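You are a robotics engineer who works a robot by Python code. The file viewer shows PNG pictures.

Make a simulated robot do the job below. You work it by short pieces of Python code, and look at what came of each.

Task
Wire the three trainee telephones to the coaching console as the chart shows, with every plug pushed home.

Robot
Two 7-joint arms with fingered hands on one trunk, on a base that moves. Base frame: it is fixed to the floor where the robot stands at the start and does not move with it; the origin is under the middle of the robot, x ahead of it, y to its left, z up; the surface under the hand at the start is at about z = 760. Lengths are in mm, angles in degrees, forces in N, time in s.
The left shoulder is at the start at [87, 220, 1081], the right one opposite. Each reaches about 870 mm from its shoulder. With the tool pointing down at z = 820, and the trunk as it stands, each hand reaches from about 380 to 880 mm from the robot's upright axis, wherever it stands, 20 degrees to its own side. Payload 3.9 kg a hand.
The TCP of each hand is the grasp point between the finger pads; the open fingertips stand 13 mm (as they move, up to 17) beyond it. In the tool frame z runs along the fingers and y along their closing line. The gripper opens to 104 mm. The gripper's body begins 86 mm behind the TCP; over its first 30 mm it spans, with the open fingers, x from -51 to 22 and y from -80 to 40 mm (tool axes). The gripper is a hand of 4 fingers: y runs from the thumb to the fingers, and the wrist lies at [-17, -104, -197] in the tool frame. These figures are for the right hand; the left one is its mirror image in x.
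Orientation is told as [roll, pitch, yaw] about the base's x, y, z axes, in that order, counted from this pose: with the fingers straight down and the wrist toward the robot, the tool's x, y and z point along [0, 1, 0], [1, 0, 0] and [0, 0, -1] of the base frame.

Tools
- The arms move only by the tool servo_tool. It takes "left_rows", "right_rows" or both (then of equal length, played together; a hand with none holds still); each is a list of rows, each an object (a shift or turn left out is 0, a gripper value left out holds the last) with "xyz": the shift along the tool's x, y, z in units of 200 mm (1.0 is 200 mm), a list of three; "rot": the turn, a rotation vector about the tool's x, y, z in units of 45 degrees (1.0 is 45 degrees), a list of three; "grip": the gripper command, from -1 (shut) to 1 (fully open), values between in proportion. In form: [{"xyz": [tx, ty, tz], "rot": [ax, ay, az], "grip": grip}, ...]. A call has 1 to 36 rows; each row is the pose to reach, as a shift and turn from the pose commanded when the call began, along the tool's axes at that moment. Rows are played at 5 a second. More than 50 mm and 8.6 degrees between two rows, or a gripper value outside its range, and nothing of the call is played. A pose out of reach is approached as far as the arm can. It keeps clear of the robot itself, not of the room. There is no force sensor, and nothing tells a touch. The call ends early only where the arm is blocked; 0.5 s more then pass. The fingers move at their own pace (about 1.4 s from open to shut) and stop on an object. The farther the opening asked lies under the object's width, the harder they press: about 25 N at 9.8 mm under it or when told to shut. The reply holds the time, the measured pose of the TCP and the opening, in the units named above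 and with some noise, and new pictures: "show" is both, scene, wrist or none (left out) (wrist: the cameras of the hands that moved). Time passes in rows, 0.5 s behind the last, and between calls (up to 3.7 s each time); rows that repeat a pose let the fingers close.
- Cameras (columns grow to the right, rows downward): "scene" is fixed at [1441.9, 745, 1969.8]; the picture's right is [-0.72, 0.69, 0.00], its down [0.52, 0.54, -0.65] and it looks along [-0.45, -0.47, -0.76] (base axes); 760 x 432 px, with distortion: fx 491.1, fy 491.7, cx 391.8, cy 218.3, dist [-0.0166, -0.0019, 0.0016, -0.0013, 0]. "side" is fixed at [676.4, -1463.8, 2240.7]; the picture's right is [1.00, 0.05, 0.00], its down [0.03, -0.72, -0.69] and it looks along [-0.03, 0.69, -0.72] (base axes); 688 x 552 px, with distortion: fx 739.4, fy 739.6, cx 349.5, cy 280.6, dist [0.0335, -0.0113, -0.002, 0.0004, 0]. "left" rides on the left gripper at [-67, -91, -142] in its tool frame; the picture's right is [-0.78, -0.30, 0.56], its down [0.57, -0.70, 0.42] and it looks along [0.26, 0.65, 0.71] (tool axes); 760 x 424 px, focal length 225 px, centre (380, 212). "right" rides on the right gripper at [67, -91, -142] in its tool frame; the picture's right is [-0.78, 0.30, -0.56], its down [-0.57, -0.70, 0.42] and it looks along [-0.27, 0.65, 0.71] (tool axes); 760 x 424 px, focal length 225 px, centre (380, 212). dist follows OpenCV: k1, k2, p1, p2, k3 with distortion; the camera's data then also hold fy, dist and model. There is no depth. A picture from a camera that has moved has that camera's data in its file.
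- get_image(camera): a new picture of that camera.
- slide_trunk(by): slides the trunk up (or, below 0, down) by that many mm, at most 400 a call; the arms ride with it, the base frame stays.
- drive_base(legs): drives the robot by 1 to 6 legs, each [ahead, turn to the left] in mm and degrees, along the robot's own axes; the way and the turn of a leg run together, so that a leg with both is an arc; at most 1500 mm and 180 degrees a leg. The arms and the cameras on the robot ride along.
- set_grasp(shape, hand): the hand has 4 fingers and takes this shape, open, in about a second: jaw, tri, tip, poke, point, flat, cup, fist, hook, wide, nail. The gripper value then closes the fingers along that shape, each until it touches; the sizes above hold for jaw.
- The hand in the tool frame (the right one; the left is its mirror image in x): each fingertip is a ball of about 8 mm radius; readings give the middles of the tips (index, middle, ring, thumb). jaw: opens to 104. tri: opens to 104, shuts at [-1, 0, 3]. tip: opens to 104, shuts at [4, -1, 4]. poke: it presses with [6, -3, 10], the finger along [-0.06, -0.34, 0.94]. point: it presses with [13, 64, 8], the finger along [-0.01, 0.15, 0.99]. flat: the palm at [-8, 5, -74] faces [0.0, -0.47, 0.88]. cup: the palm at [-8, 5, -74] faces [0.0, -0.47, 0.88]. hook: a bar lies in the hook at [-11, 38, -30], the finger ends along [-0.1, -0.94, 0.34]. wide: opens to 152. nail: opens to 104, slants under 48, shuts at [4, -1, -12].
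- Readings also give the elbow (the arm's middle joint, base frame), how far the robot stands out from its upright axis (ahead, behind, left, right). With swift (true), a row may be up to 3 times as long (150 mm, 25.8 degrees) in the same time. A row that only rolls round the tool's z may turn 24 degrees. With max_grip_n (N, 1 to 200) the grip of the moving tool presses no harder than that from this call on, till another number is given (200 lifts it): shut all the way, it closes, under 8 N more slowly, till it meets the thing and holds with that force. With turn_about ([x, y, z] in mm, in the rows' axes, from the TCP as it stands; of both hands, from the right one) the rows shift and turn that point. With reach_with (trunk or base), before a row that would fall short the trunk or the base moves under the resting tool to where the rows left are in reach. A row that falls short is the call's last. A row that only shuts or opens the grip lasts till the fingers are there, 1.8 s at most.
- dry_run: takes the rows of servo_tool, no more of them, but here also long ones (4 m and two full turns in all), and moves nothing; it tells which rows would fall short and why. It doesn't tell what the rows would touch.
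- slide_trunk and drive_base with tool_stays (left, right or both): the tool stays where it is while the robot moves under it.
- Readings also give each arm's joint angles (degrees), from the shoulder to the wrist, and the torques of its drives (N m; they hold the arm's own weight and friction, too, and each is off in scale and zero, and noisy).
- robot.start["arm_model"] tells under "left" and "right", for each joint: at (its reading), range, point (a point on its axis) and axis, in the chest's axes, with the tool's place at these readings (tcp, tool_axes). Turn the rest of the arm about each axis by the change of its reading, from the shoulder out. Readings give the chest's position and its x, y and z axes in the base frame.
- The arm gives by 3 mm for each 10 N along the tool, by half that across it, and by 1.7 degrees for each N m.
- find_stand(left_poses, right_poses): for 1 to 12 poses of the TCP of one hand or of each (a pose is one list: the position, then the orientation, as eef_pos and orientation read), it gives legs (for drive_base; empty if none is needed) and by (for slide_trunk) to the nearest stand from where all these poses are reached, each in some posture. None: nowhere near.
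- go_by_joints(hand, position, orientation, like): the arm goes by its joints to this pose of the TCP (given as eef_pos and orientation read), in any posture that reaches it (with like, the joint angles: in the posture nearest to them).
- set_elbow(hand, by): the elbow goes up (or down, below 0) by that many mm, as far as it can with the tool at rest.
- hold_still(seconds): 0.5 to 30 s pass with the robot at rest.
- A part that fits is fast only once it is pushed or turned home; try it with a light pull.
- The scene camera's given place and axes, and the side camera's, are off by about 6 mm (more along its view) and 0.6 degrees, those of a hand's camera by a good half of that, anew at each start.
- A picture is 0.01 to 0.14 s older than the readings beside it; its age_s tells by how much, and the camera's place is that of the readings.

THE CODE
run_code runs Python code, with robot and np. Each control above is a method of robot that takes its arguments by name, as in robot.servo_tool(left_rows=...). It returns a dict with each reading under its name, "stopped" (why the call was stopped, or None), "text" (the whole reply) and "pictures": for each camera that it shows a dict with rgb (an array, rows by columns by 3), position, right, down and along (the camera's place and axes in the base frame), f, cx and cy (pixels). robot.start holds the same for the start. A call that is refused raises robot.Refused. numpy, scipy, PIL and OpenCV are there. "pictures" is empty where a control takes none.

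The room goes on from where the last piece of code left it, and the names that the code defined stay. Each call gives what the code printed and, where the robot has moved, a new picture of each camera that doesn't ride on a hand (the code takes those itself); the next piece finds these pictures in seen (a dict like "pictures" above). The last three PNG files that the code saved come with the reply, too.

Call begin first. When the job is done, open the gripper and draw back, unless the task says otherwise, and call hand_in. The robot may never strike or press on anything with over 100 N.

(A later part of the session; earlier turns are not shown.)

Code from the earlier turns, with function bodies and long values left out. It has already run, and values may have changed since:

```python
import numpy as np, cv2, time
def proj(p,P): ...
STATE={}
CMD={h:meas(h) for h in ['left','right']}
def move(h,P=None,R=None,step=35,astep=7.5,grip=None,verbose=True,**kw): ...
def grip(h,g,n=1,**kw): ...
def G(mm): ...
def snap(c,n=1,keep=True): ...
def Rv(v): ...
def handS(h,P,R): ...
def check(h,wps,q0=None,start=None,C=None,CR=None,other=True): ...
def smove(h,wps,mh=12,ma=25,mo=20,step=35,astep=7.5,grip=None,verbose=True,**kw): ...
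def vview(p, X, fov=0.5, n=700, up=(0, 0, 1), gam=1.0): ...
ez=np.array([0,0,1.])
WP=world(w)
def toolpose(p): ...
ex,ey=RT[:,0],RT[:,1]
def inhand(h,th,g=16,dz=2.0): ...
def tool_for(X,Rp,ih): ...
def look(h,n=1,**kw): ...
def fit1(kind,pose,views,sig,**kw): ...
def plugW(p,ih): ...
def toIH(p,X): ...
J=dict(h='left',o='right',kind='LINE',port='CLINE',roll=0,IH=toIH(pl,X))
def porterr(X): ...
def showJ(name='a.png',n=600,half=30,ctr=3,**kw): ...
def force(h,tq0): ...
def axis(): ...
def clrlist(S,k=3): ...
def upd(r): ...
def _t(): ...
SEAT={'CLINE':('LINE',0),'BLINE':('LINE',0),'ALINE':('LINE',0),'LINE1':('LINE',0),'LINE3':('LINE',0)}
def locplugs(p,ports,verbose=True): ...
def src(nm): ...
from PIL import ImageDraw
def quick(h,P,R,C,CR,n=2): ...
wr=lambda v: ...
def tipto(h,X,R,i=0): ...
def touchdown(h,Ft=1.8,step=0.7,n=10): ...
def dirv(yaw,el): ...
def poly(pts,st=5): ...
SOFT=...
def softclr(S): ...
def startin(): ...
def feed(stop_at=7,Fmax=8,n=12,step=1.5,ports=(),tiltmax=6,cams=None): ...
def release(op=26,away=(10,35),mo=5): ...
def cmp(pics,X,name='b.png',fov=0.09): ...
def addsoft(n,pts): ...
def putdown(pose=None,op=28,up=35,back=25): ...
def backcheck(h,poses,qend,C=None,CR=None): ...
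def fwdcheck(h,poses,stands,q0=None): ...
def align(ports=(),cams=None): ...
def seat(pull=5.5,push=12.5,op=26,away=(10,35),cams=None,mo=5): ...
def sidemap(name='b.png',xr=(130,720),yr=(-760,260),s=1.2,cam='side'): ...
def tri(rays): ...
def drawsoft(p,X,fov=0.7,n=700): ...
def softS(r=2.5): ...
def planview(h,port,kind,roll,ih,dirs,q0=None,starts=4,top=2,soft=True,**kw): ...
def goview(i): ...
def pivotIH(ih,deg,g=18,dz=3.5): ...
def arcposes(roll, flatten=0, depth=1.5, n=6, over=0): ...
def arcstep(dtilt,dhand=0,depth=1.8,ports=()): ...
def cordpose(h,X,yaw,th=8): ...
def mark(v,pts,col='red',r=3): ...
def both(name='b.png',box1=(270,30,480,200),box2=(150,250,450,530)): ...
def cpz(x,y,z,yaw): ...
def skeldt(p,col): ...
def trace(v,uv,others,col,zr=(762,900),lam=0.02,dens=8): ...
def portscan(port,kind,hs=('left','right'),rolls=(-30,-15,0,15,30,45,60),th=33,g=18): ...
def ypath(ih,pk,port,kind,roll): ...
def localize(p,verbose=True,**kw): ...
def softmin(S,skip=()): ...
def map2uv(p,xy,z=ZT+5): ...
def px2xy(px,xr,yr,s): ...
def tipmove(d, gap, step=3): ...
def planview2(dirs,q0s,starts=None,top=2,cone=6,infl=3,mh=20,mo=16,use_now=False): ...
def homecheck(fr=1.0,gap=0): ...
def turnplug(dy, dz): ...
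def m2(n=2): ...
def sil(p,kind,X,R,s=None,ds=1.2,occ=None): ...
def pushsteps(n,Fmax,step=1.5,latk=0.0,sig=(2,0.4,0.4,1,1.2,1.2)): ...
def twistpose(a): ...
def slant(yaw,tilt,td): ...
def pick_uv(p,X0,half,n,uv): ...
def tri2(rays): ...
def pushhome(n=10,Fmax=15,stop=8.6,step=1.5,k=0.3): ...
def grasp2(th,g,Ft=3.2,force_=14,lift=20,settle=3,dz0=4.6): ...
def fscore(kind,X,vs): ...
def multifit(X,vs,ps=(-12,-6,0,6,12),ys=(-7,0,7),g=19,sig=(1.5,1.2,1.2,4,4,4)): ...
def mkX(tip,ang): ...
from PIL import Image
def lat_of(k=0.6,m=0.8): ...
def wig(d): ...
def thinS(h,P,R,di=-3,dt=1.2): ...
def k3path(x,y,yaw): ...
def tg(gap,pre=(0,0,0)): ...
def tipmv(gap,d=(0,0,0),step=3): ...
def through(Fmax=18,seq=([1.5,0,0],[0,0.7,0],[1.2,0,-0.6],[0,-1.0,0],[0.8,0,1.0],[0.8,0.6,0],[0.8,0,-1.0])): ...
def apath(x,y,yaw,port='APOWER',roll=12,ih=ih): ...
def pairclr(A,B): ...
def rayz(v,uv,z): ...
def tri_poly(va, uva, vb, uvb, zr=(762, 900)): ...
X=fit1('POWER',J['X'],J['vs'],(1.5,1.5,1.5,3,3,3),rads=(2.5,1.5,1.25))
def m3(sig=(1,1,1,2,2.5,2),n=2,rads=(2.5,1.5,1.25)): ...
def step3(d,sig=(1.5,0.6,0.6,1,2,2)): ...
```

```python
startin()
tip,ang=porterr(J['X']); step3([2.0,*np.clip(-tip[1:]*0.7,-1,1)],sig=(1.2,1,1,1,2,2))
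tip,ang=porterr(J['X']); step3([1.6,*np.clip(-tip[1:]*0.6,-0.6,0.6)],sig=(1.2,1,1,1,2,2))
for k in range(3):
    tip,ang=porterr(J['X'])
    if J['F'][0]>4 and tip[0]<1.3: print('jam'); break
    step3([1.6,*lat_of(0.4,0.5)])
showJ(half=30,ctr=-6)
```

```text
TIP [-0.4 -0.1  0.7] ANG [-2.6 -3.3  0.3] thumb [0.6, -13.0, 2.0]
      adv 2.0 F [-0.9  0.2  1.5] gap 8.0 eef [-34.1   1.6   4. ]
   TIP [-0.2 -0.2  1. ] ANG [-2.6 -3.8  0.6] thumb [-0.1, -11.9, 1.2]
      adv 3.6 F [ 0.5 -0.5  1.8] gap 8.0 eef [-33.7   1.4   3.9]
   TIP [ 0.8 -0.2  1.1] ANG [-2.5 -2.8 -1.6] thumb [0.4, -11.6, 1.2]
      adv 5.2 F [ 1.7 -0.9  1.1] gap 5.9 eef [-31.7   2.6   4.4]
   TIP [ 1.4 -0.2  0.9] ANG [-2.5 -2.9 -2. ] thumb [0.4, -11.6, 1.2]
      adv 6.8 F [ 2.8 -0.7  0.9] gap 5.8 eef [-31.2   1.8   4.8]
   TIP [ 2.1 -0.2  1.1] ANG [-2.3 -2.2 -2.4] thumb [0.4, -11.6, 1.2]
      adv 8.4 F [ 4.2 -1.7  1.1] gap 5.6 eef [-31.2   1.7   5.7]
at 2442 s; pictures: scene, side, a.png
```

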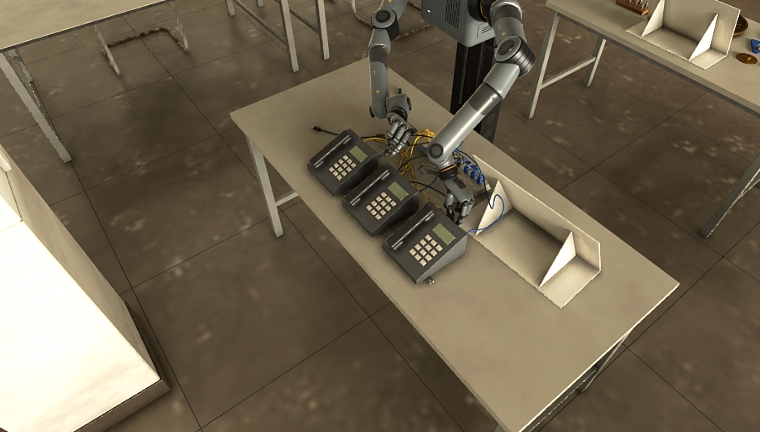

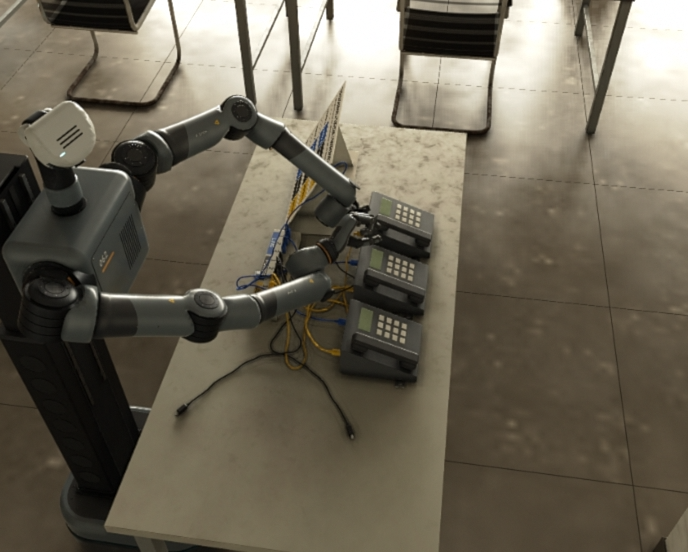

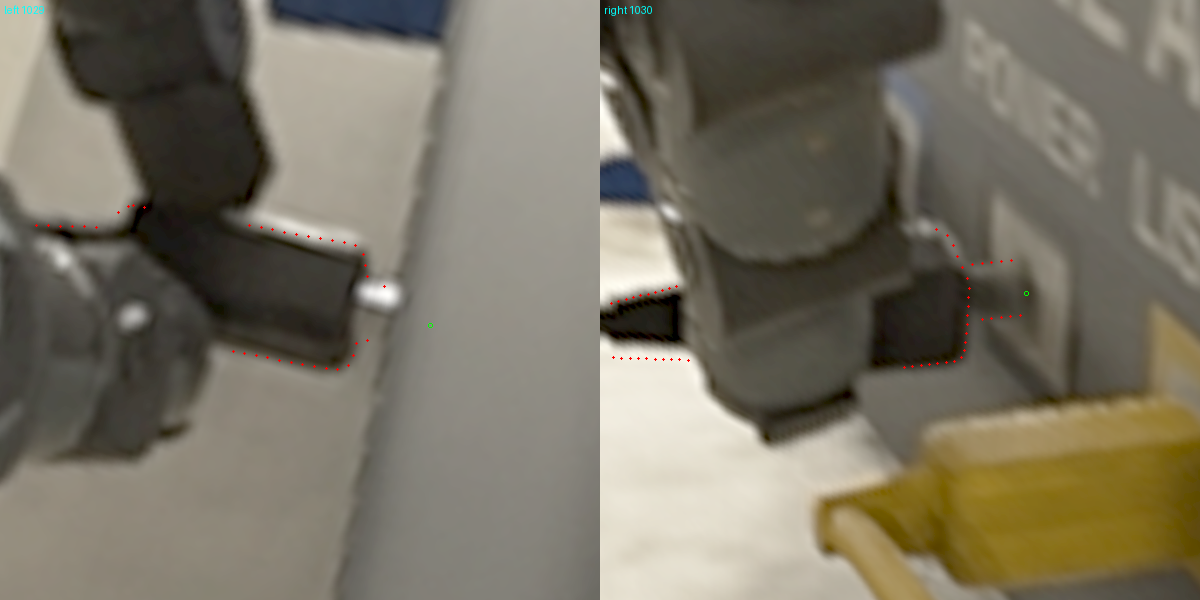

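```python
def lat_b(k=0.5,m=0.7,bias=(1.4,0)):
    tip,ang=porterr(J['X']); return np.clip(np.radians([ang[2]+bias[1],-(ang[1]+bias[0])])*22*k,-m,m)
print(grip('left',-1,2,max_grip_n=18))
for k in range(8):
    Fp=J['F'][0]
    tip,ang=step3([1.7,*lat_b()],sig=(2,0.4,0.4,1,1.5,1.5))
    if J['F'][0]>13 or tip[0]>8 or np.linalg.norm(ang[1:])>7 or J['F'][0]<Fp-1.5: break
showJ(half=30,ctr=-6)
```

```text
6.6
   TIP [ 2.8 -0.3  1.1] ANG [-2.3 -1.7 -3. ] thumb [0.4, -11.6, 1.2]
      adv 10.1 F [ 4.9 -1.7  1.5] gap 6.5 eef [-30.1   1.8   5.5]
   TIP [ 3.2 -0.6  1.5] ANG [-2.  -0.7 -3.7] thumb [0.4, -11.6, 1.2]
      adv 11.8 F [ 7.5 -1.6  1.3] gap 6.0 eef [-28.8   2.3   5.6]
   TIP [ 3.8 -0.8  1.3] ANG [-1.9 -1.2 -3.3] thumb [0.4, -11.6, 1.2]
      adv 13.5 F [ 9.  -1.9  0.3] gap 6.0 eef [-28.9   1.3   6.4]
   TIP [ 4.5 -0.7  1.2] ANG [-1.9 -1.5 -3.5] thumb [0.4, -11.6, 1.2]
      adv 15.2 F [11.5 -1.7 -0.2] gap 6.0 eef [-28.1   2.2   6.9]
   TIP [ 8.7 -2.   2. ] ANG [-1.9 -3.2 -2. ] thumb [0.7, -11.3, 1.5]
      adv 16.9 F [ 9.4 -1.8  1. ] gap 6.0 eef [-23.7  -0.1   6.3]
at 2448 s; pictures: scene, side, a.png
```

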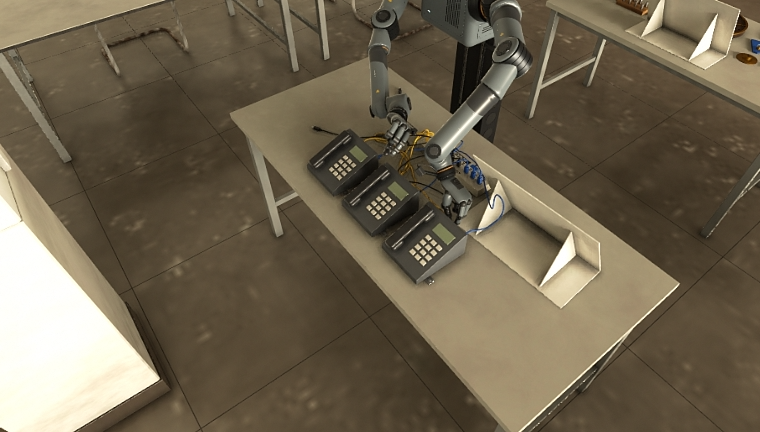

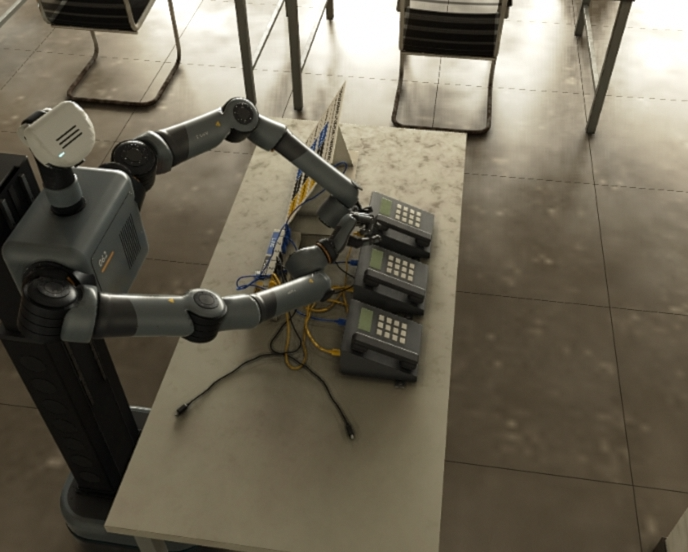

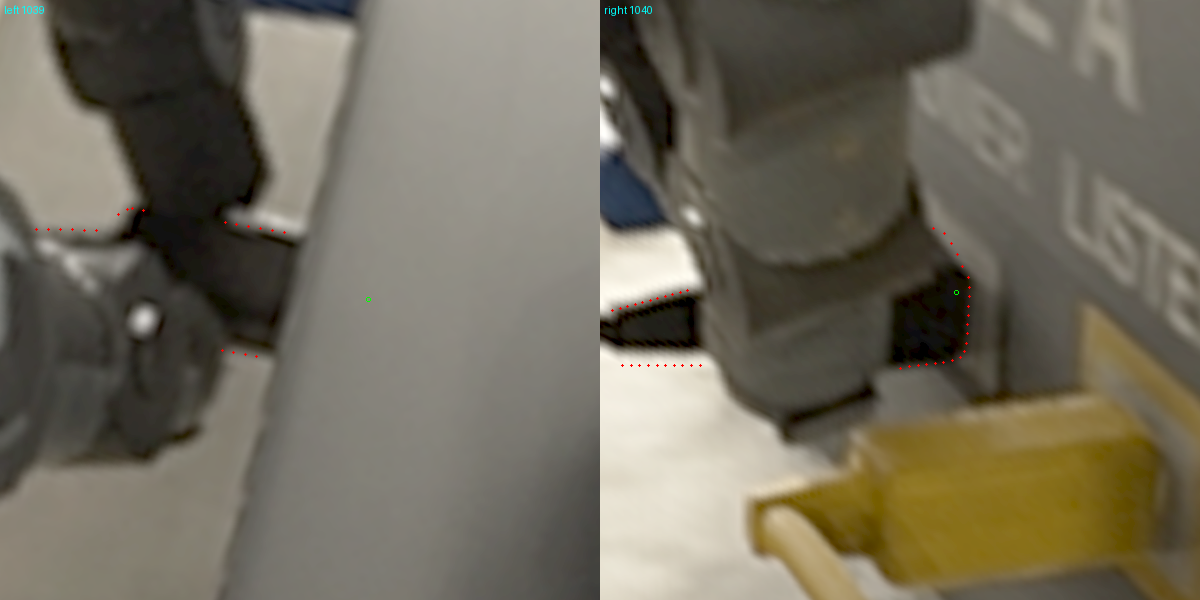

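```python
J['X']=mkX([9,0,0],[-2,0,0])
seat(push=16,pull=5.5,op=18,away=(6,30))
```

```text
forces [np.float64(15.6), np.float64(-6.3), np.float64(17.1)]
away (12.5, 0, 'phA') 25
fit POWER [(1044, 13, 32), (1045, 45, 95)] dx [  1.09  -0.15  -0.26 -10.84  -0.32   0.12] sd [0.19 0.15 0.17 2.65 0.66 0.82] {}
SEATED gap 0.59 (array([ 9.99, -0.09, -0.14]), array([-10.84,  -0.32,   0.12]))
at 2465 s; pictures: scene, side, a.png, b.png
```

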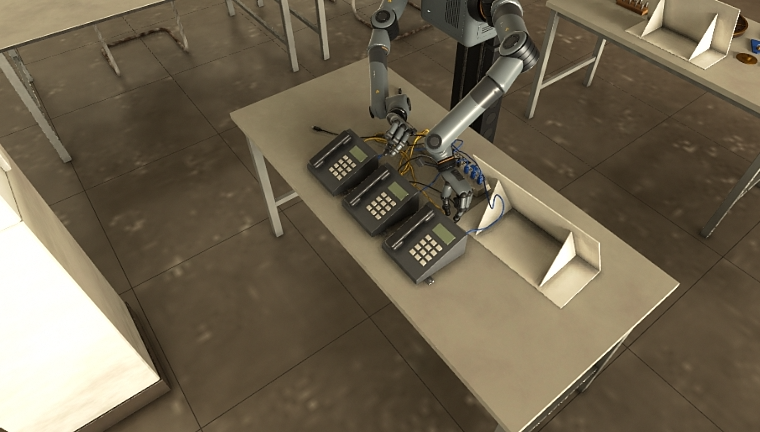

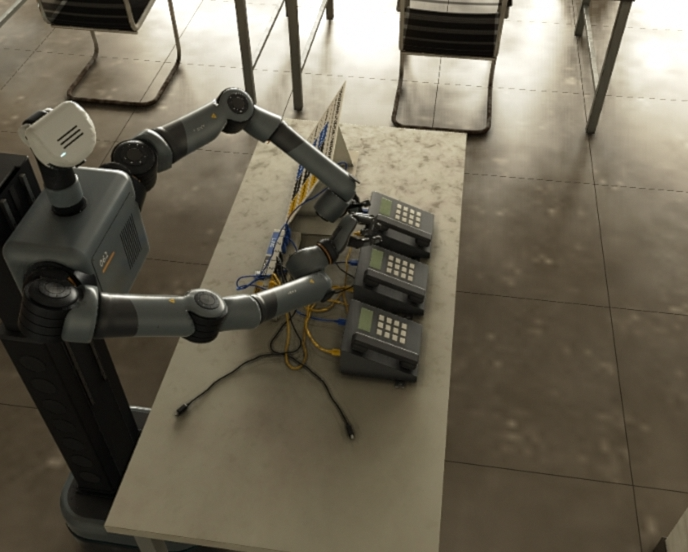

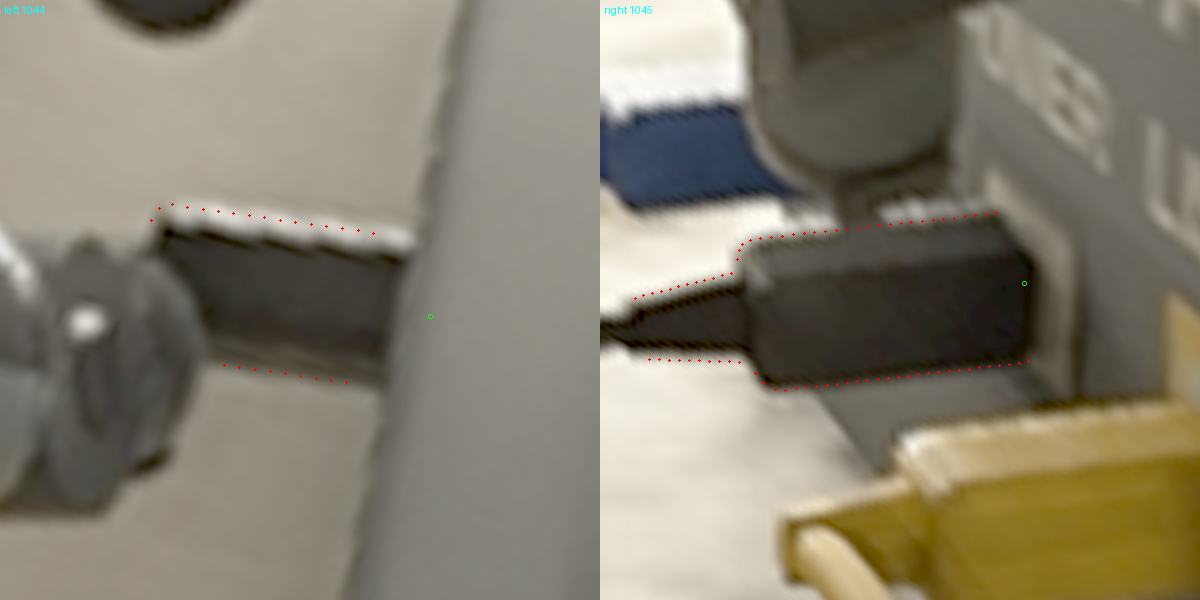

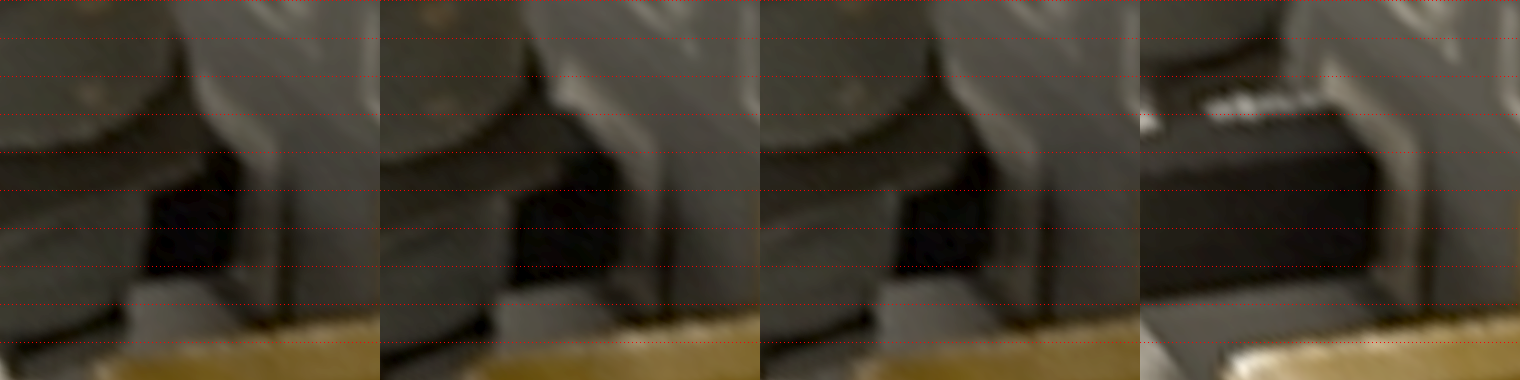

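```python
SEAT['APOWER']=('POWER',8)
P2,R2=CMD['right']; w=[(P2+np.array([-40,-200,40.]),R2)]; print(check('right',w)); smove('right',w,verbose=False)
P1,R1=CMD['left']; w=[(P1+np.array([-6,-50,45.]),R1),(P1+np.array([-20,-130,110.]),R1)]; print(check('left',w)); smove('left',w,mh=8,step=15,verbose=False)
pr=look('right',2); pl=look('left',2)
v1=vview(pr,WP['BPOWER']-ex*40,fov=0.5,n=750,gam=0.6); v2=vview(pl,WP['BPOWER']-ex*40,fov=0.6,n=750,gam=0.6,up=ex)
Image.fromarray(np.hstack([v1['rgb'],v2['rgb']])).save('a.png')
```

```text
{'hand': (85.4, 10, 'hsB'), 'arm': (136.4, 9, 'bLISTEN3'), 'marg': 19, 'ikerr': np.float64(0.1), 'other': 42, 'self': 147, 'q': array([ 59.,  35., -78.,  87., -75., -30., 105.])}
{'hand': (15.7, 0, 'phA'), 'arm': (84.6, 9, 'chart'), 'marg': 23, 'ikerr': np.float64(0.0), 'other': 82, 'self': 270, 'q': array([  87.,   79., -102.,   98., -124.,   92.,  -27.])}
loc 1046 right {'B': 15, 'tC': 2} out 1 med 0.08 d [-0.34 -0.18  0.08  0.    0.01  0.03]
loc 1047 left {'con': 4, 'tB': 1, 'kB': 12, 'kA': 10} out 1 med 0.14 d [ 0.63  0.    0.41  0.12 -0.   -0.1 ]
at 2471 s; pictures: scene, side, a.png
```

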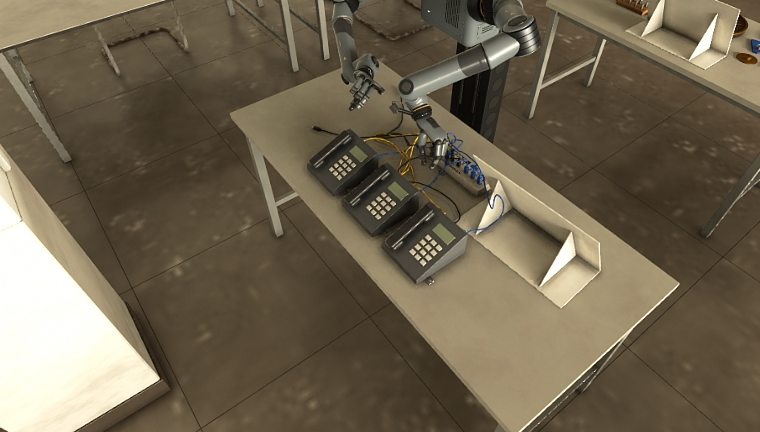

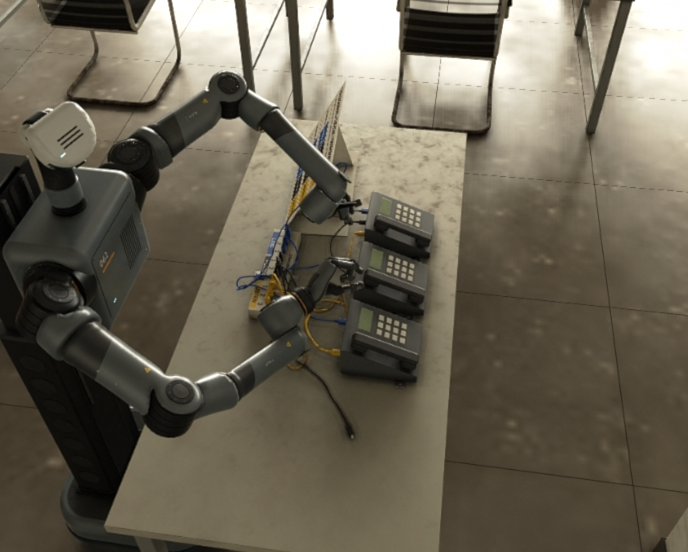

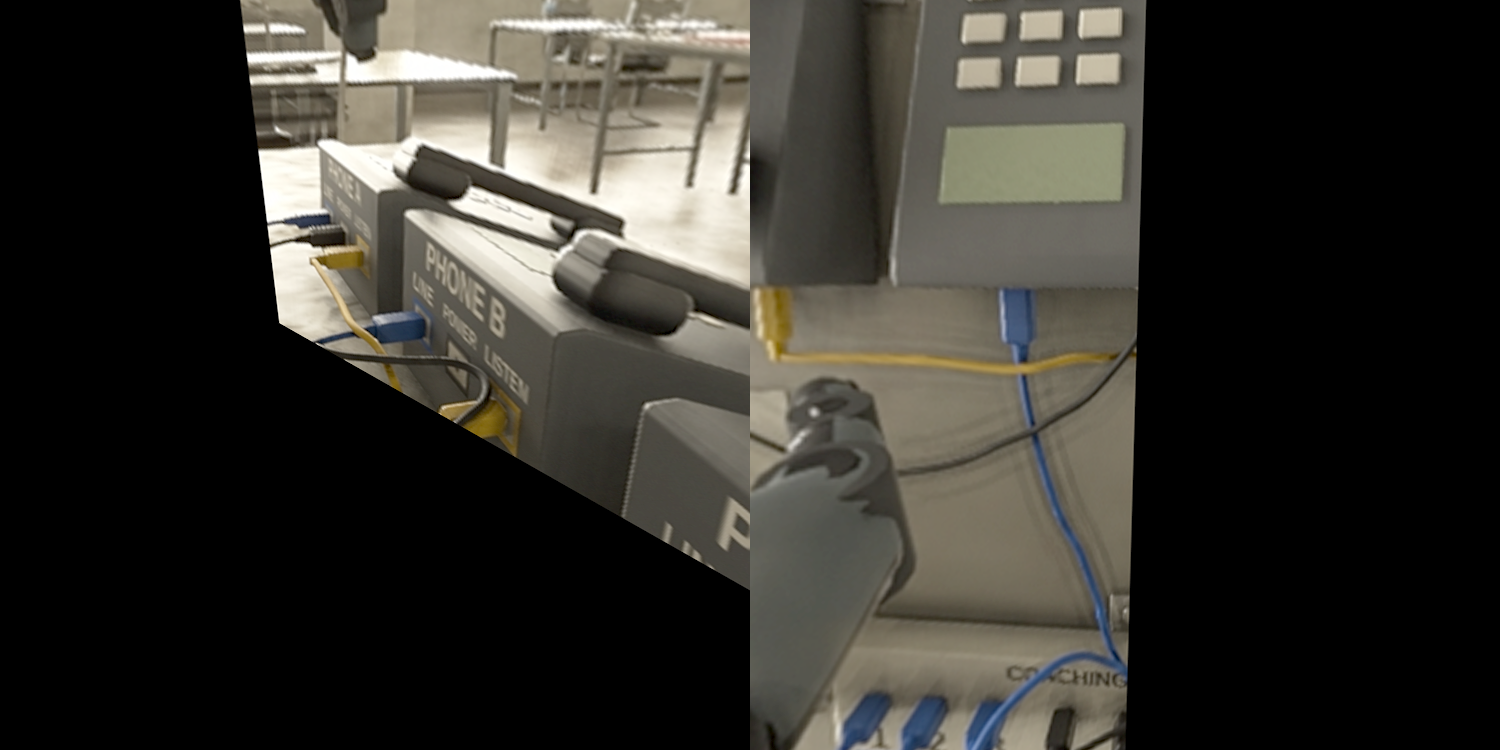

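```python
P2,R2=CMD['right']; w=[(P2+np.array([-60,-200,10.]),R2)]; print(check('right',w)); smove('right',w,verbose=False)
P1,R1=CMD['left']; w=[(P1+np.array([-35,-130,10.]),R1)]; print(check('left',w)); smove('left',w,mh=8,step=15,verbose=False)
pa=look('left',2); pb=look('right',2)
w=[(CMD['left'][0]+np.array([-40,-90,0.]),R1)]; print(check('left',w)); smove('left',w,mh=8,step=15,verbose=False)
pc=look('left',2)
va=vview(pa,[550,-50,795],fov=0.6,n=750,gam=0.6,up=ex); vc=vview(pc,[550,-70,795],fov=0.6,n=750,gam=0.6,up=ex); vb=vview(pb,[550,-70,795],fov=0.3,n=750,gam=0.6)
Image.fromarray(np.hstack([va['rgb'],vc['rgb']])).save('a.png'); Image.fromarray(vb['rgb']).save('b.png')
```

```text
{'hand': (122.7, 10, 'hsC'), 'arm': (204.1, 9, 'phC'), 'marg': 34, 'ikerr': np.float64(0.0), 'other': 99, 'self': 217, 'q': array([ 59.,  75., -85., 108., -97., -36., 138.])}
{'hand': (85.2, 8, 'phB'), 'arm': (210.9, 7, 'chart'), 'marg': 9, 'ikerr': np.float64(0.0), 'other': 144, 'self': 247, 'q': array([  90.,   65.,  -99.,  103., -116.,  106.,  -14.])}
loc 1048 left {'con': 1, 'tB': 2, 'kB': 12} out 2 med 0.11 d [ 0.56 -0.31  0.25  0.04 -0.07 -0.07]
loc 1049 right {'C': 20} out 1 med 0.10 d [-0.08 -0.07  0.25  0.    0.06  0.05]
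{'hand': (100.3, 8, 'hsB'), 'arm': (243.1, 9, 'bLISTEN3'), 'marg': 2, 'ikerr': np.float64(0.2), 'other': 68, 'self': 229, 'q': array([  90.,   52.,  -96.,  102., -110.,  113.,   -3.])}
loc 1050 left {'con': 2, 'tC': 3, 'kB': 5, 'kC': 12} out 1 med 0.16 d [ 0.27 -0.23 -0.4   0.03 -0.02 -0.05]
at 2479 s; pictures: scene, side, a.png, b.png
```

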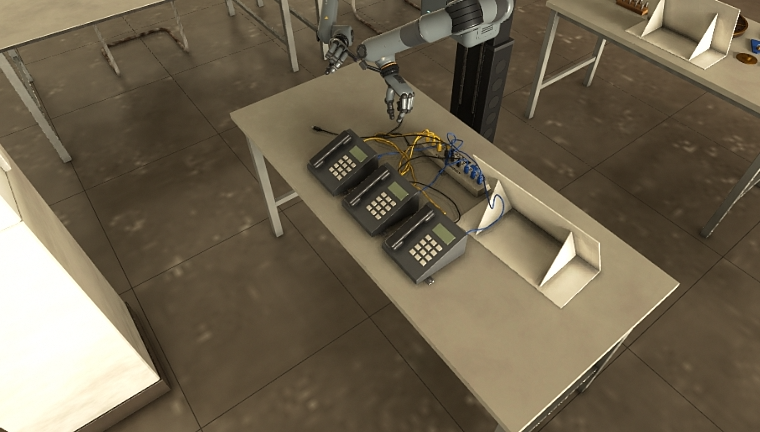

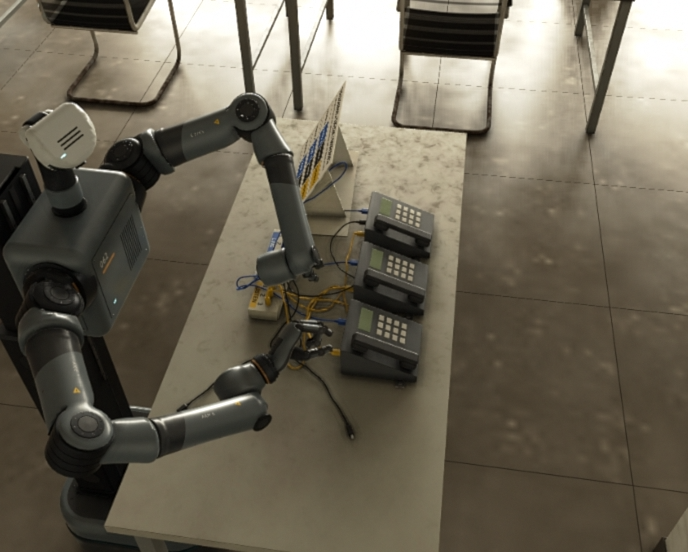

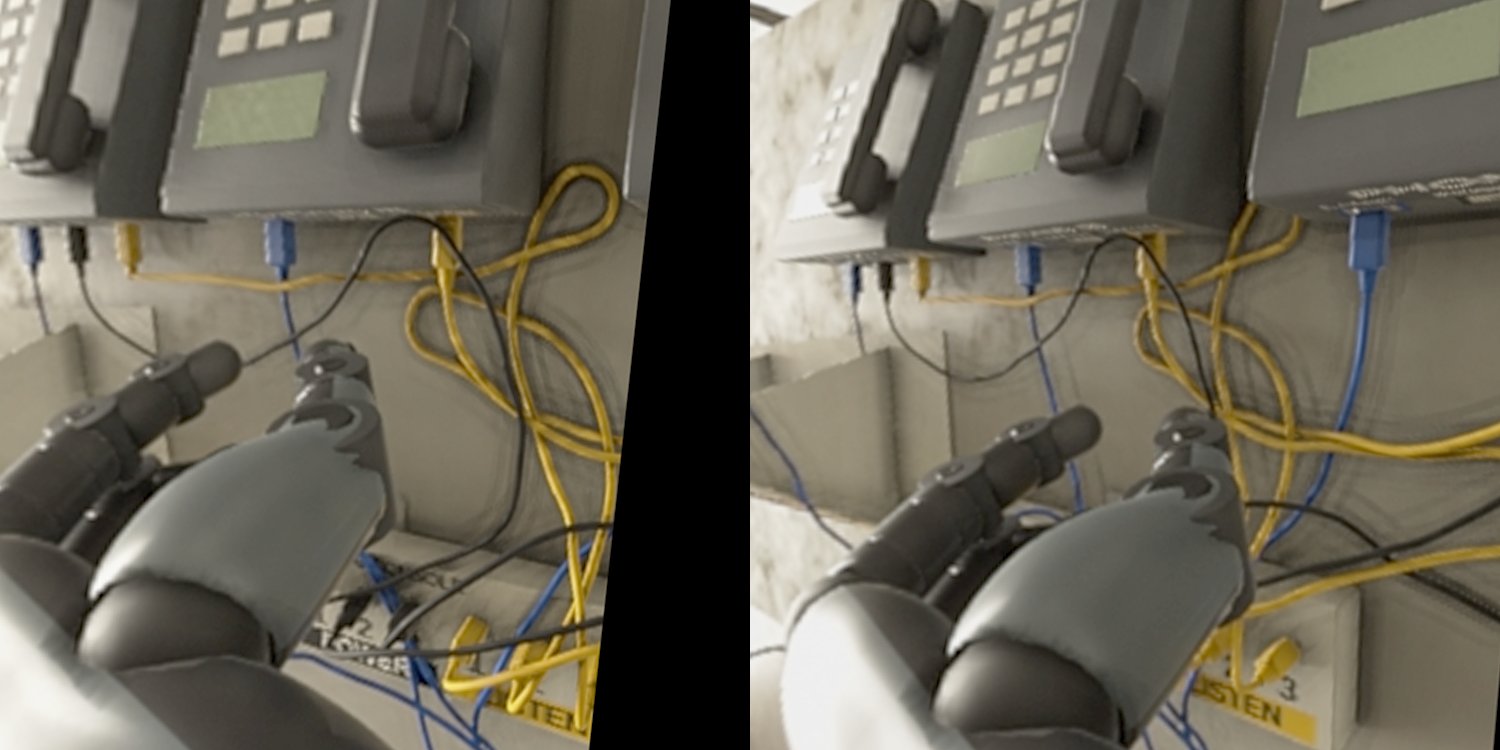

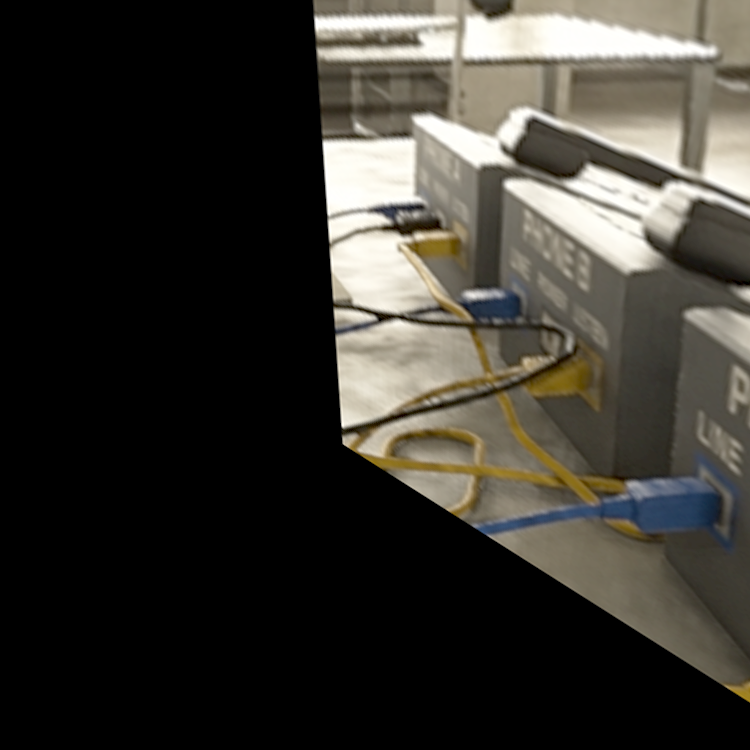

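```python
uva=[(245,363),(290,338),(325,314),(350,284),(368,245),(385,225),(410,216),(440,226),(470,265),(497,320),(515,380),(522,450),(512,520)]
uvbA=[(332,305),(380,313),(430,320),(480,323),(530,323),(556,327),(570,338)]
uvbB=[(570,338),(572,350),(556,363),(520,378),(470,395),(420,410),(380,421),(343,431)]
uvc=[(135,300),(150,340),(180,368),(220,380),(255,368),(295,340),(325,305),(342,258),(355,243),(372,236),(400,250),(425,290),(447,345),(462,410)]
A_=tri_poly(va,uva[:7],vb,uvbA,(775,840)); B_=tri_poly(va,uva[7:],vb,uvbB,(775,860)); C_=tri_poly(va,uva,vc,uvc,(775,860))
print(A_.round()); print(B_.round()); print(C_.round())
# yellow Y1
Y_=tri_poly(va,[(200,280),(250,286),(290,287),(330,280),(380,278),(420,276)],vb,[(402,246),(420,275),(440,300),(462,314),(478,345),(495,380),(512,425)],(765,820)); print(Y_.round())
```

```text
[[558.  41. 793.   3.]
 [573.   1. 799.   1.]
 [585. -27. 803.   1.]
 [600. -46. 806.   0.]
 [619. -60. 808.   1.]
 [627. -71. 809.   1.]
 [630. -85. 808.   4.]]
[[ 623. -100.  809.    2.]
 [ 604. -113.  807.    1.]
 [ 577. -123.  805.    1.]
 [ 547. -129.  801.    1.]
 [ 513. -131.  802.   24.]
 [ 484. -129.  820.  118.]]
[[ 559.   35.  800.    0.]
 [ 573.    3.  796.    0.]
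 [ 585.  -26.  802.    1.]
 [ 600.  -44.  802.    0.]
 [ 619.  -58.  804.    1.]
 [ 628.  -67.  801.    1.]
 [ 631.  -81.  801.    0.]
 [ 620. -114.  844.    1.]
 [ 604. -113.  809.    1.]
 [ 577. -123.  805.    1.]
 [ 548. -130.  803.    1.]
 [ 519. -136.  823.   26.]
 [ 501. -141.  859.   86.]]
[[611.  63. 799.   1.]
 [605.  23. 802.   1.]
 [602.  -6. 803.   0.]
 [603. -31. 801.   1.]
 [602. -57. 793.   0.]
 [601. -78. 786.   1.]]
at 2479 s; pictures: none, as the robot has not moved
```

```python
h='left'
addsoft('K3',[(419,5,830),(420,-5,862),(435,-50,858),(460,-100,830),(484,-125,810),(513,-131,802),(547,-130,802),(577,-123,805),(604,-113,808),(623,-100,808),(630,-80,807),(619,-59,807),(600,-45,805),(585,-27,802),(573,2,798),(559,38,797),(555,90,795),(580,145,797),(620,172,798)])
Xc=np.array([583,-121,805.5]); Rc=Rv([0,0,18]); ihc=inhand(h,18,0,1.5); Pk,Rk=tool_for(Xc,Rc,ihc)
S=thinS(h,Pk,Rk); print(clrlist(S,3),softclr(S))
w=[(Pk+ez*70,Rk),(Pk+ez*28,Rk)]; print(check(h,w),check(h,w+[(Pk,Rk),(Pk+np.array([-75,-45,30.]),Rk)]))
smove(h,w,mh=8,step=15,grip=G(13),verbose=False)
p=look(h,2); v=vview(p,Xc,fov=0.3,n=800,gam=0.6,up=ex); im=Image.fromarray(v['rgb']); d=ImageDraw.Draw(im)
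for u,w_ in proj(v,SOFT['K3'][::1]): d.ellipse([u-1.5,w_-1.5,u+1.5,w_+1.5],fill='red')
u,w_=proj(v,Xc[None])[0]; d.ellipse([u-5,w_-5,u+5,w_+5],outline='lime'); im.save('a.png')
```

```text
[(4.5, 0, 'bBLISTEN'), (16.4, 0, 'pBLISTEN'), (27.2, 10, 'phB')] [('B1', 59, 23, [534, -199, 789]), ('B2', 84, 4, [542, -7, 797]), ('Y3', 2, 23, [538, -152, 825]), ('Y1', -6, 23, [543, -145, 830]), ('Y2', 2, 0, [578, -99, 800]), ('K2', 27, 26, [477, -137, 849]), ('K1', 50, 26, [454, -135, 841]), ('K3', 2, 8, [582, -121, 806])]
{'hand': (26.9, 10, 'phB'), 'arm': (152.5, 9, 'phC'), 'marg': 14, 'ikerr': np.float64(0.2), 'other': 72, 'self': 226, 'q': array([  86.,   51., -110.,   78.,  -92.,   88.,    6.])} {'hand': (2.6, 0, 'bBLISTEN'), 'arm': (126.6, 9, 'phC'), 'marg': 14, 'ikerr': np.float64(0.2), 'other': 72, 'self': 226, 'q': array([  87.,   51., -110.,   93.,  -91.,   90.,   20.])}
loc 1051 left {'tB': 1, 'tA': 1, 'kB': 12} out 2 med 0.17 d [-0.   -1.07  0.27 -0.02  0.04  0.1 ]
at 2482 s; pictures: scene, side, a.png
```

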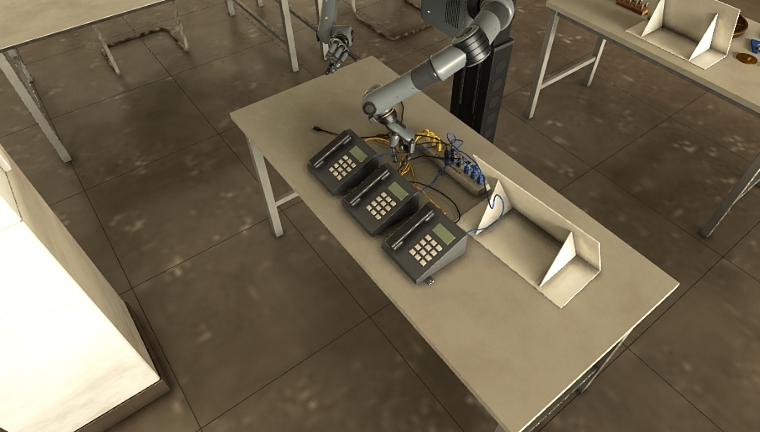

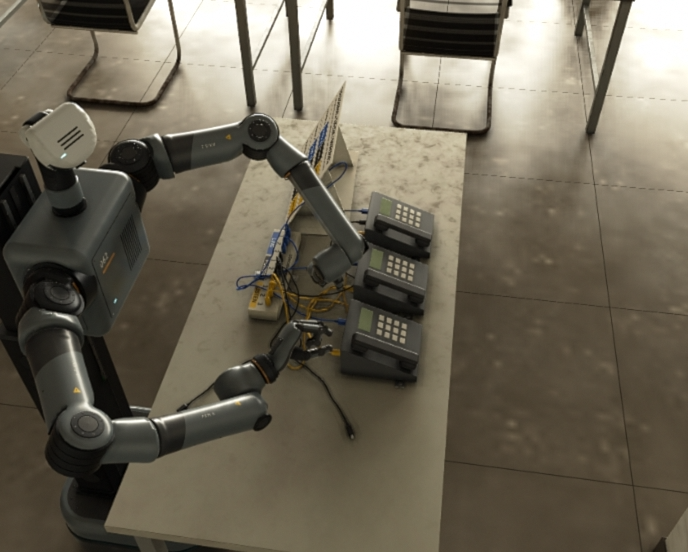

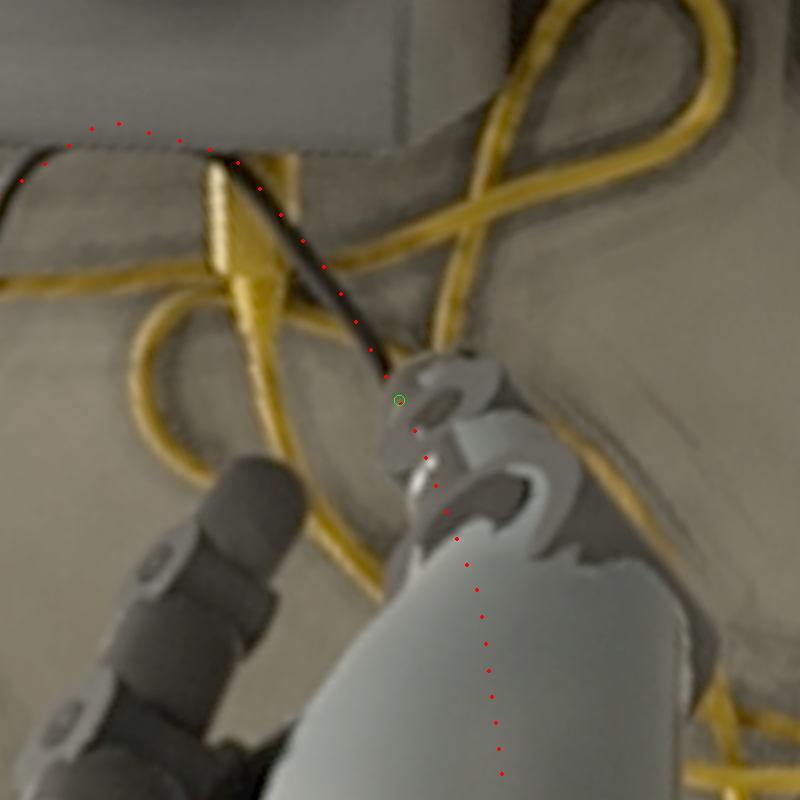

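```python
off=toolpose(p)[0]-CMD[h][0]; print(off); tq0=np.array(STATE[h+'_joint torques'])
move(h,Pk-off-ez*1.0,Rk,step=4,verbose=False); print(force(h,tq0).round(1))
print(grip(h,-1,4,max_grip_n=5),STATE['left_fingertips'])
move(h,CMD[h][0]+np.array([-8,-3,16.]),Rk,step=4,verbose=False); print(force(h,tq0).round(1),STATE['left_finger_gap'])
p=look(h,2); v=vview(p,Xc+[-8,0,12],fov=0.45,n=800,gam=0.6,up=ex); Image.fromarray(v['rgb']).save('a.png')
```

```text
[0.61 0.67 0.22]
[-0.1  0.2 -0.1]
0.0 [[-7.0, 3.0, 4.5], [11.0, -3.1, -51.4], [29.8, -7.1, -58.8], [1.7, -3.7, 4.0]]
[-0.6 -0.6 -0.3] 0.0
loc 1052 left {'kB': 12} out 2 med 0.12 d [-0.07  0.07 -0.53  0.11 -0.02  0.04]
at 2487 s; pictures: scene, side, a.png
```

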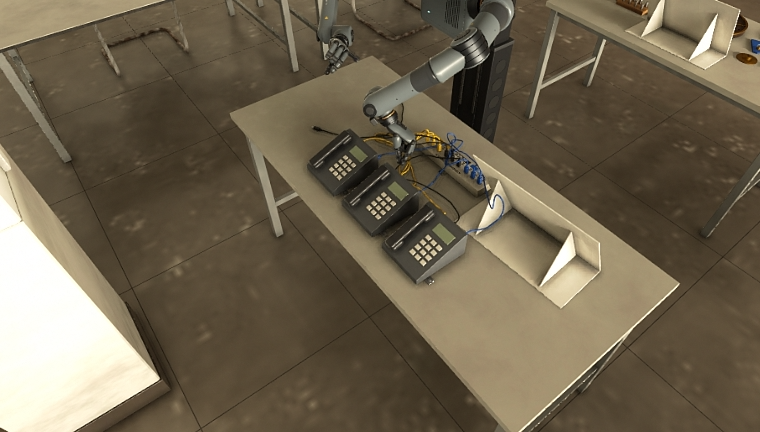

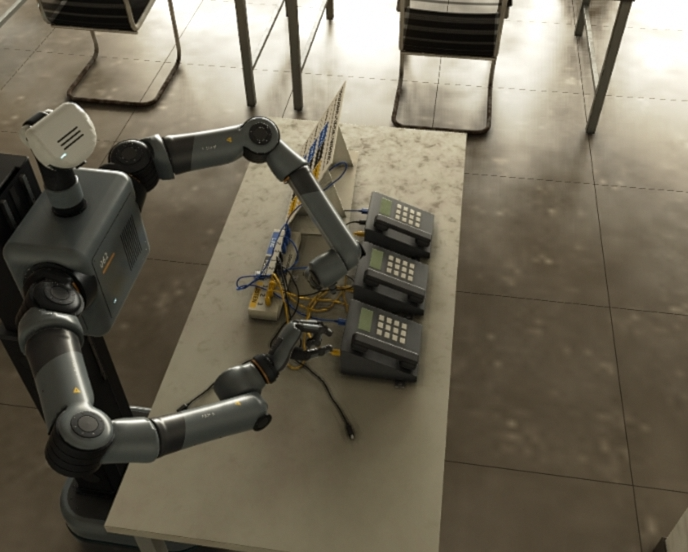

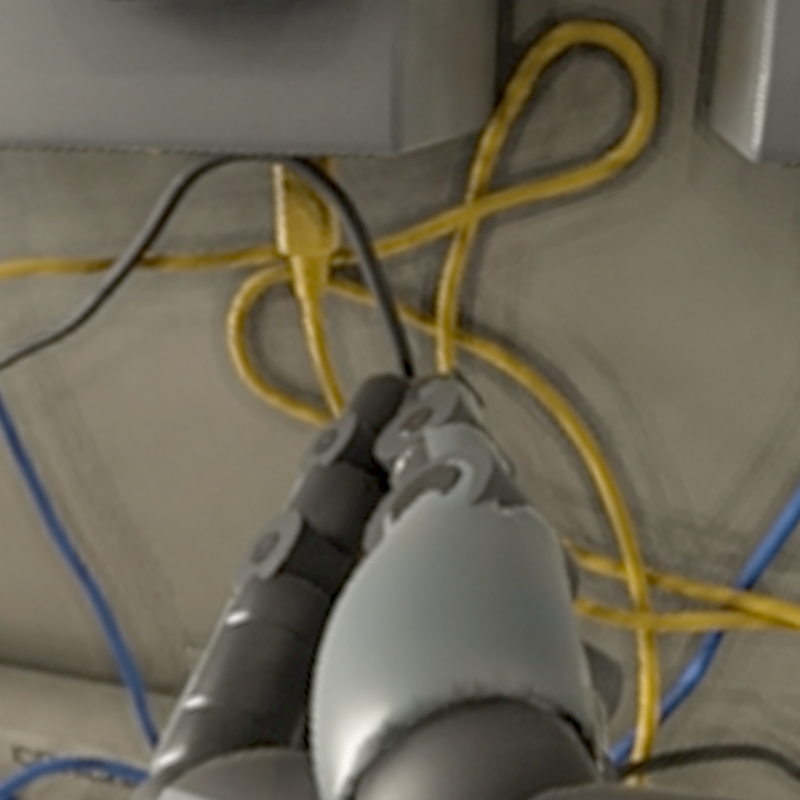

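```python
w=[(CMD[h][0]+np.array([-35,-22,12.]),Rk)]; print(check(h,w),softclr(handS(h,*w[0])))
move(h,*w[0],step=6,verbose=False); print(force(h,tq0).round(1))
p=look(h,2); v=vview(p,[570,-90,805],fov=0.55,n=800,gam=0.6,up=ex); Image.fromarray(v['rgb']).save('a.png')
```

```text
{'hand': (27.8, 0, 'bBLISTEN'), 'arm': (149.5, 9, 'phC'), 'marg': 26, 'ikerr': np.float64(0.0), 'other': 114, 'self': 244, 'q': array([  86.,   51., -109.,   87.,  -92.,   89.,   14.])} [('B1', 51, 8, [539, -201, 790]), ('B2', 104, 4, [450, -40, 803]), ('Y3', -8, 21, [489, -150, 856]), ('Y1', -5, 22, [497, -162, 852]), ('Y2', 12, 0, [523, -133, 815]), ('K2', 3, 21, [478, -146, 845]), ('K1', 24, 21, [458, -148, 834]), ('K3', 22, 0, [534, -130, 802])]
[-0.8 -0.5 -1. ]
loc 1053 left {'tB': 1, 'kB': 8} out 1 med 0.14 d [-0.22 -0.49  0.37  0.07  0.03 -0.  ]
at 2490 s; pictures: scene, side, a.png
```

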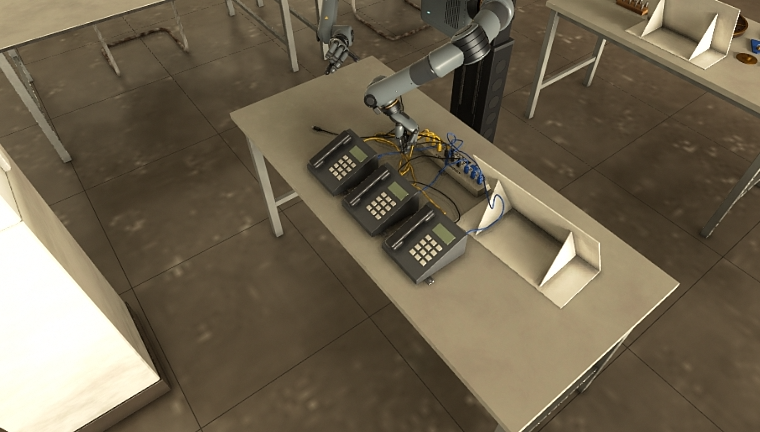

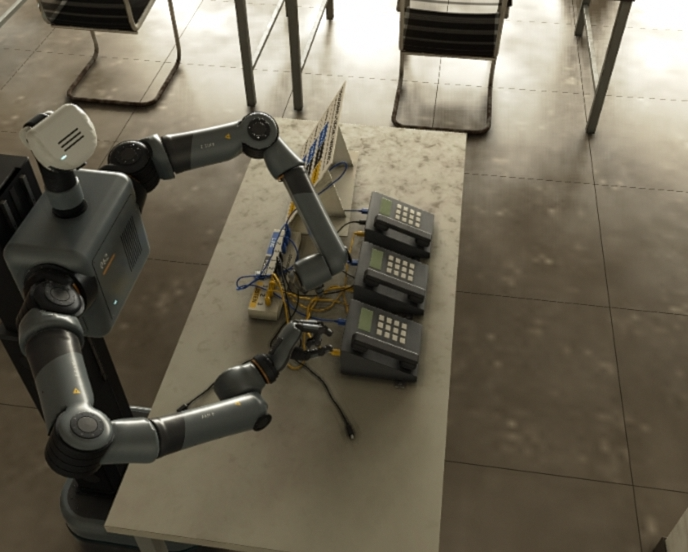

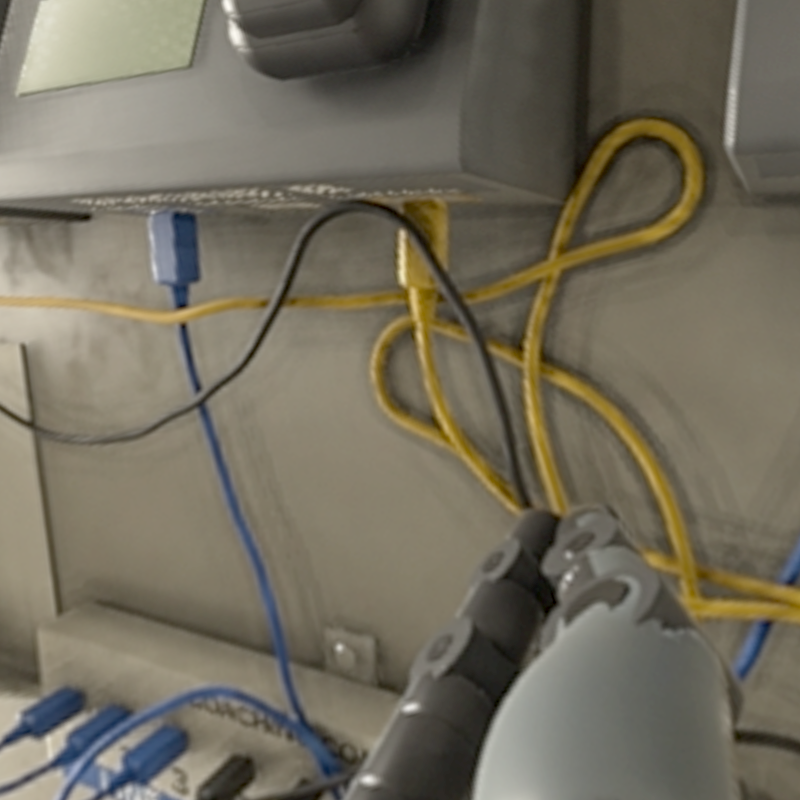

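```python
w=[(CMD[h][0]+np.array([12,-28,8.]),Rk)]; print(check(h,w))
move(h,*w[0],step=6,verbose=False); print(force(h,tq0).round(1))
p=look(h,2); v=vview(p,[570,-90,805],fov=0.55,n=800,gam=0.6,up=ex); im=Image.fromarray(v['rgb']); d=ImageDraw.Draw(im)
for u,w_ in proj(v,SOFT['K3'][::1]): d.ellipse([u-1.5,w_-1.5,u+1.5,w_+1.5],fill='red')
im.save('a.png')
```

```text
{'hand': (39.7, 8, 'bCLINE'), 'arm': (156.7, 9, 'hsC'), 'marg': 24, 'ikerr': np.float64(0.0), 'other': 83, 'self': 238, 'q': array([  88.,   47., -109.,   83.,  -89.,   91.,   14.])}
[-0.4  0.  -1.3]
loc 1054 left {'tC': 2, 'kB': 12} out 1 med 0.15 d [-0.69  0.65 -0.09  0.08 -0.1   0.03]
at 2494 s; pictures: scene, side, a.png
```

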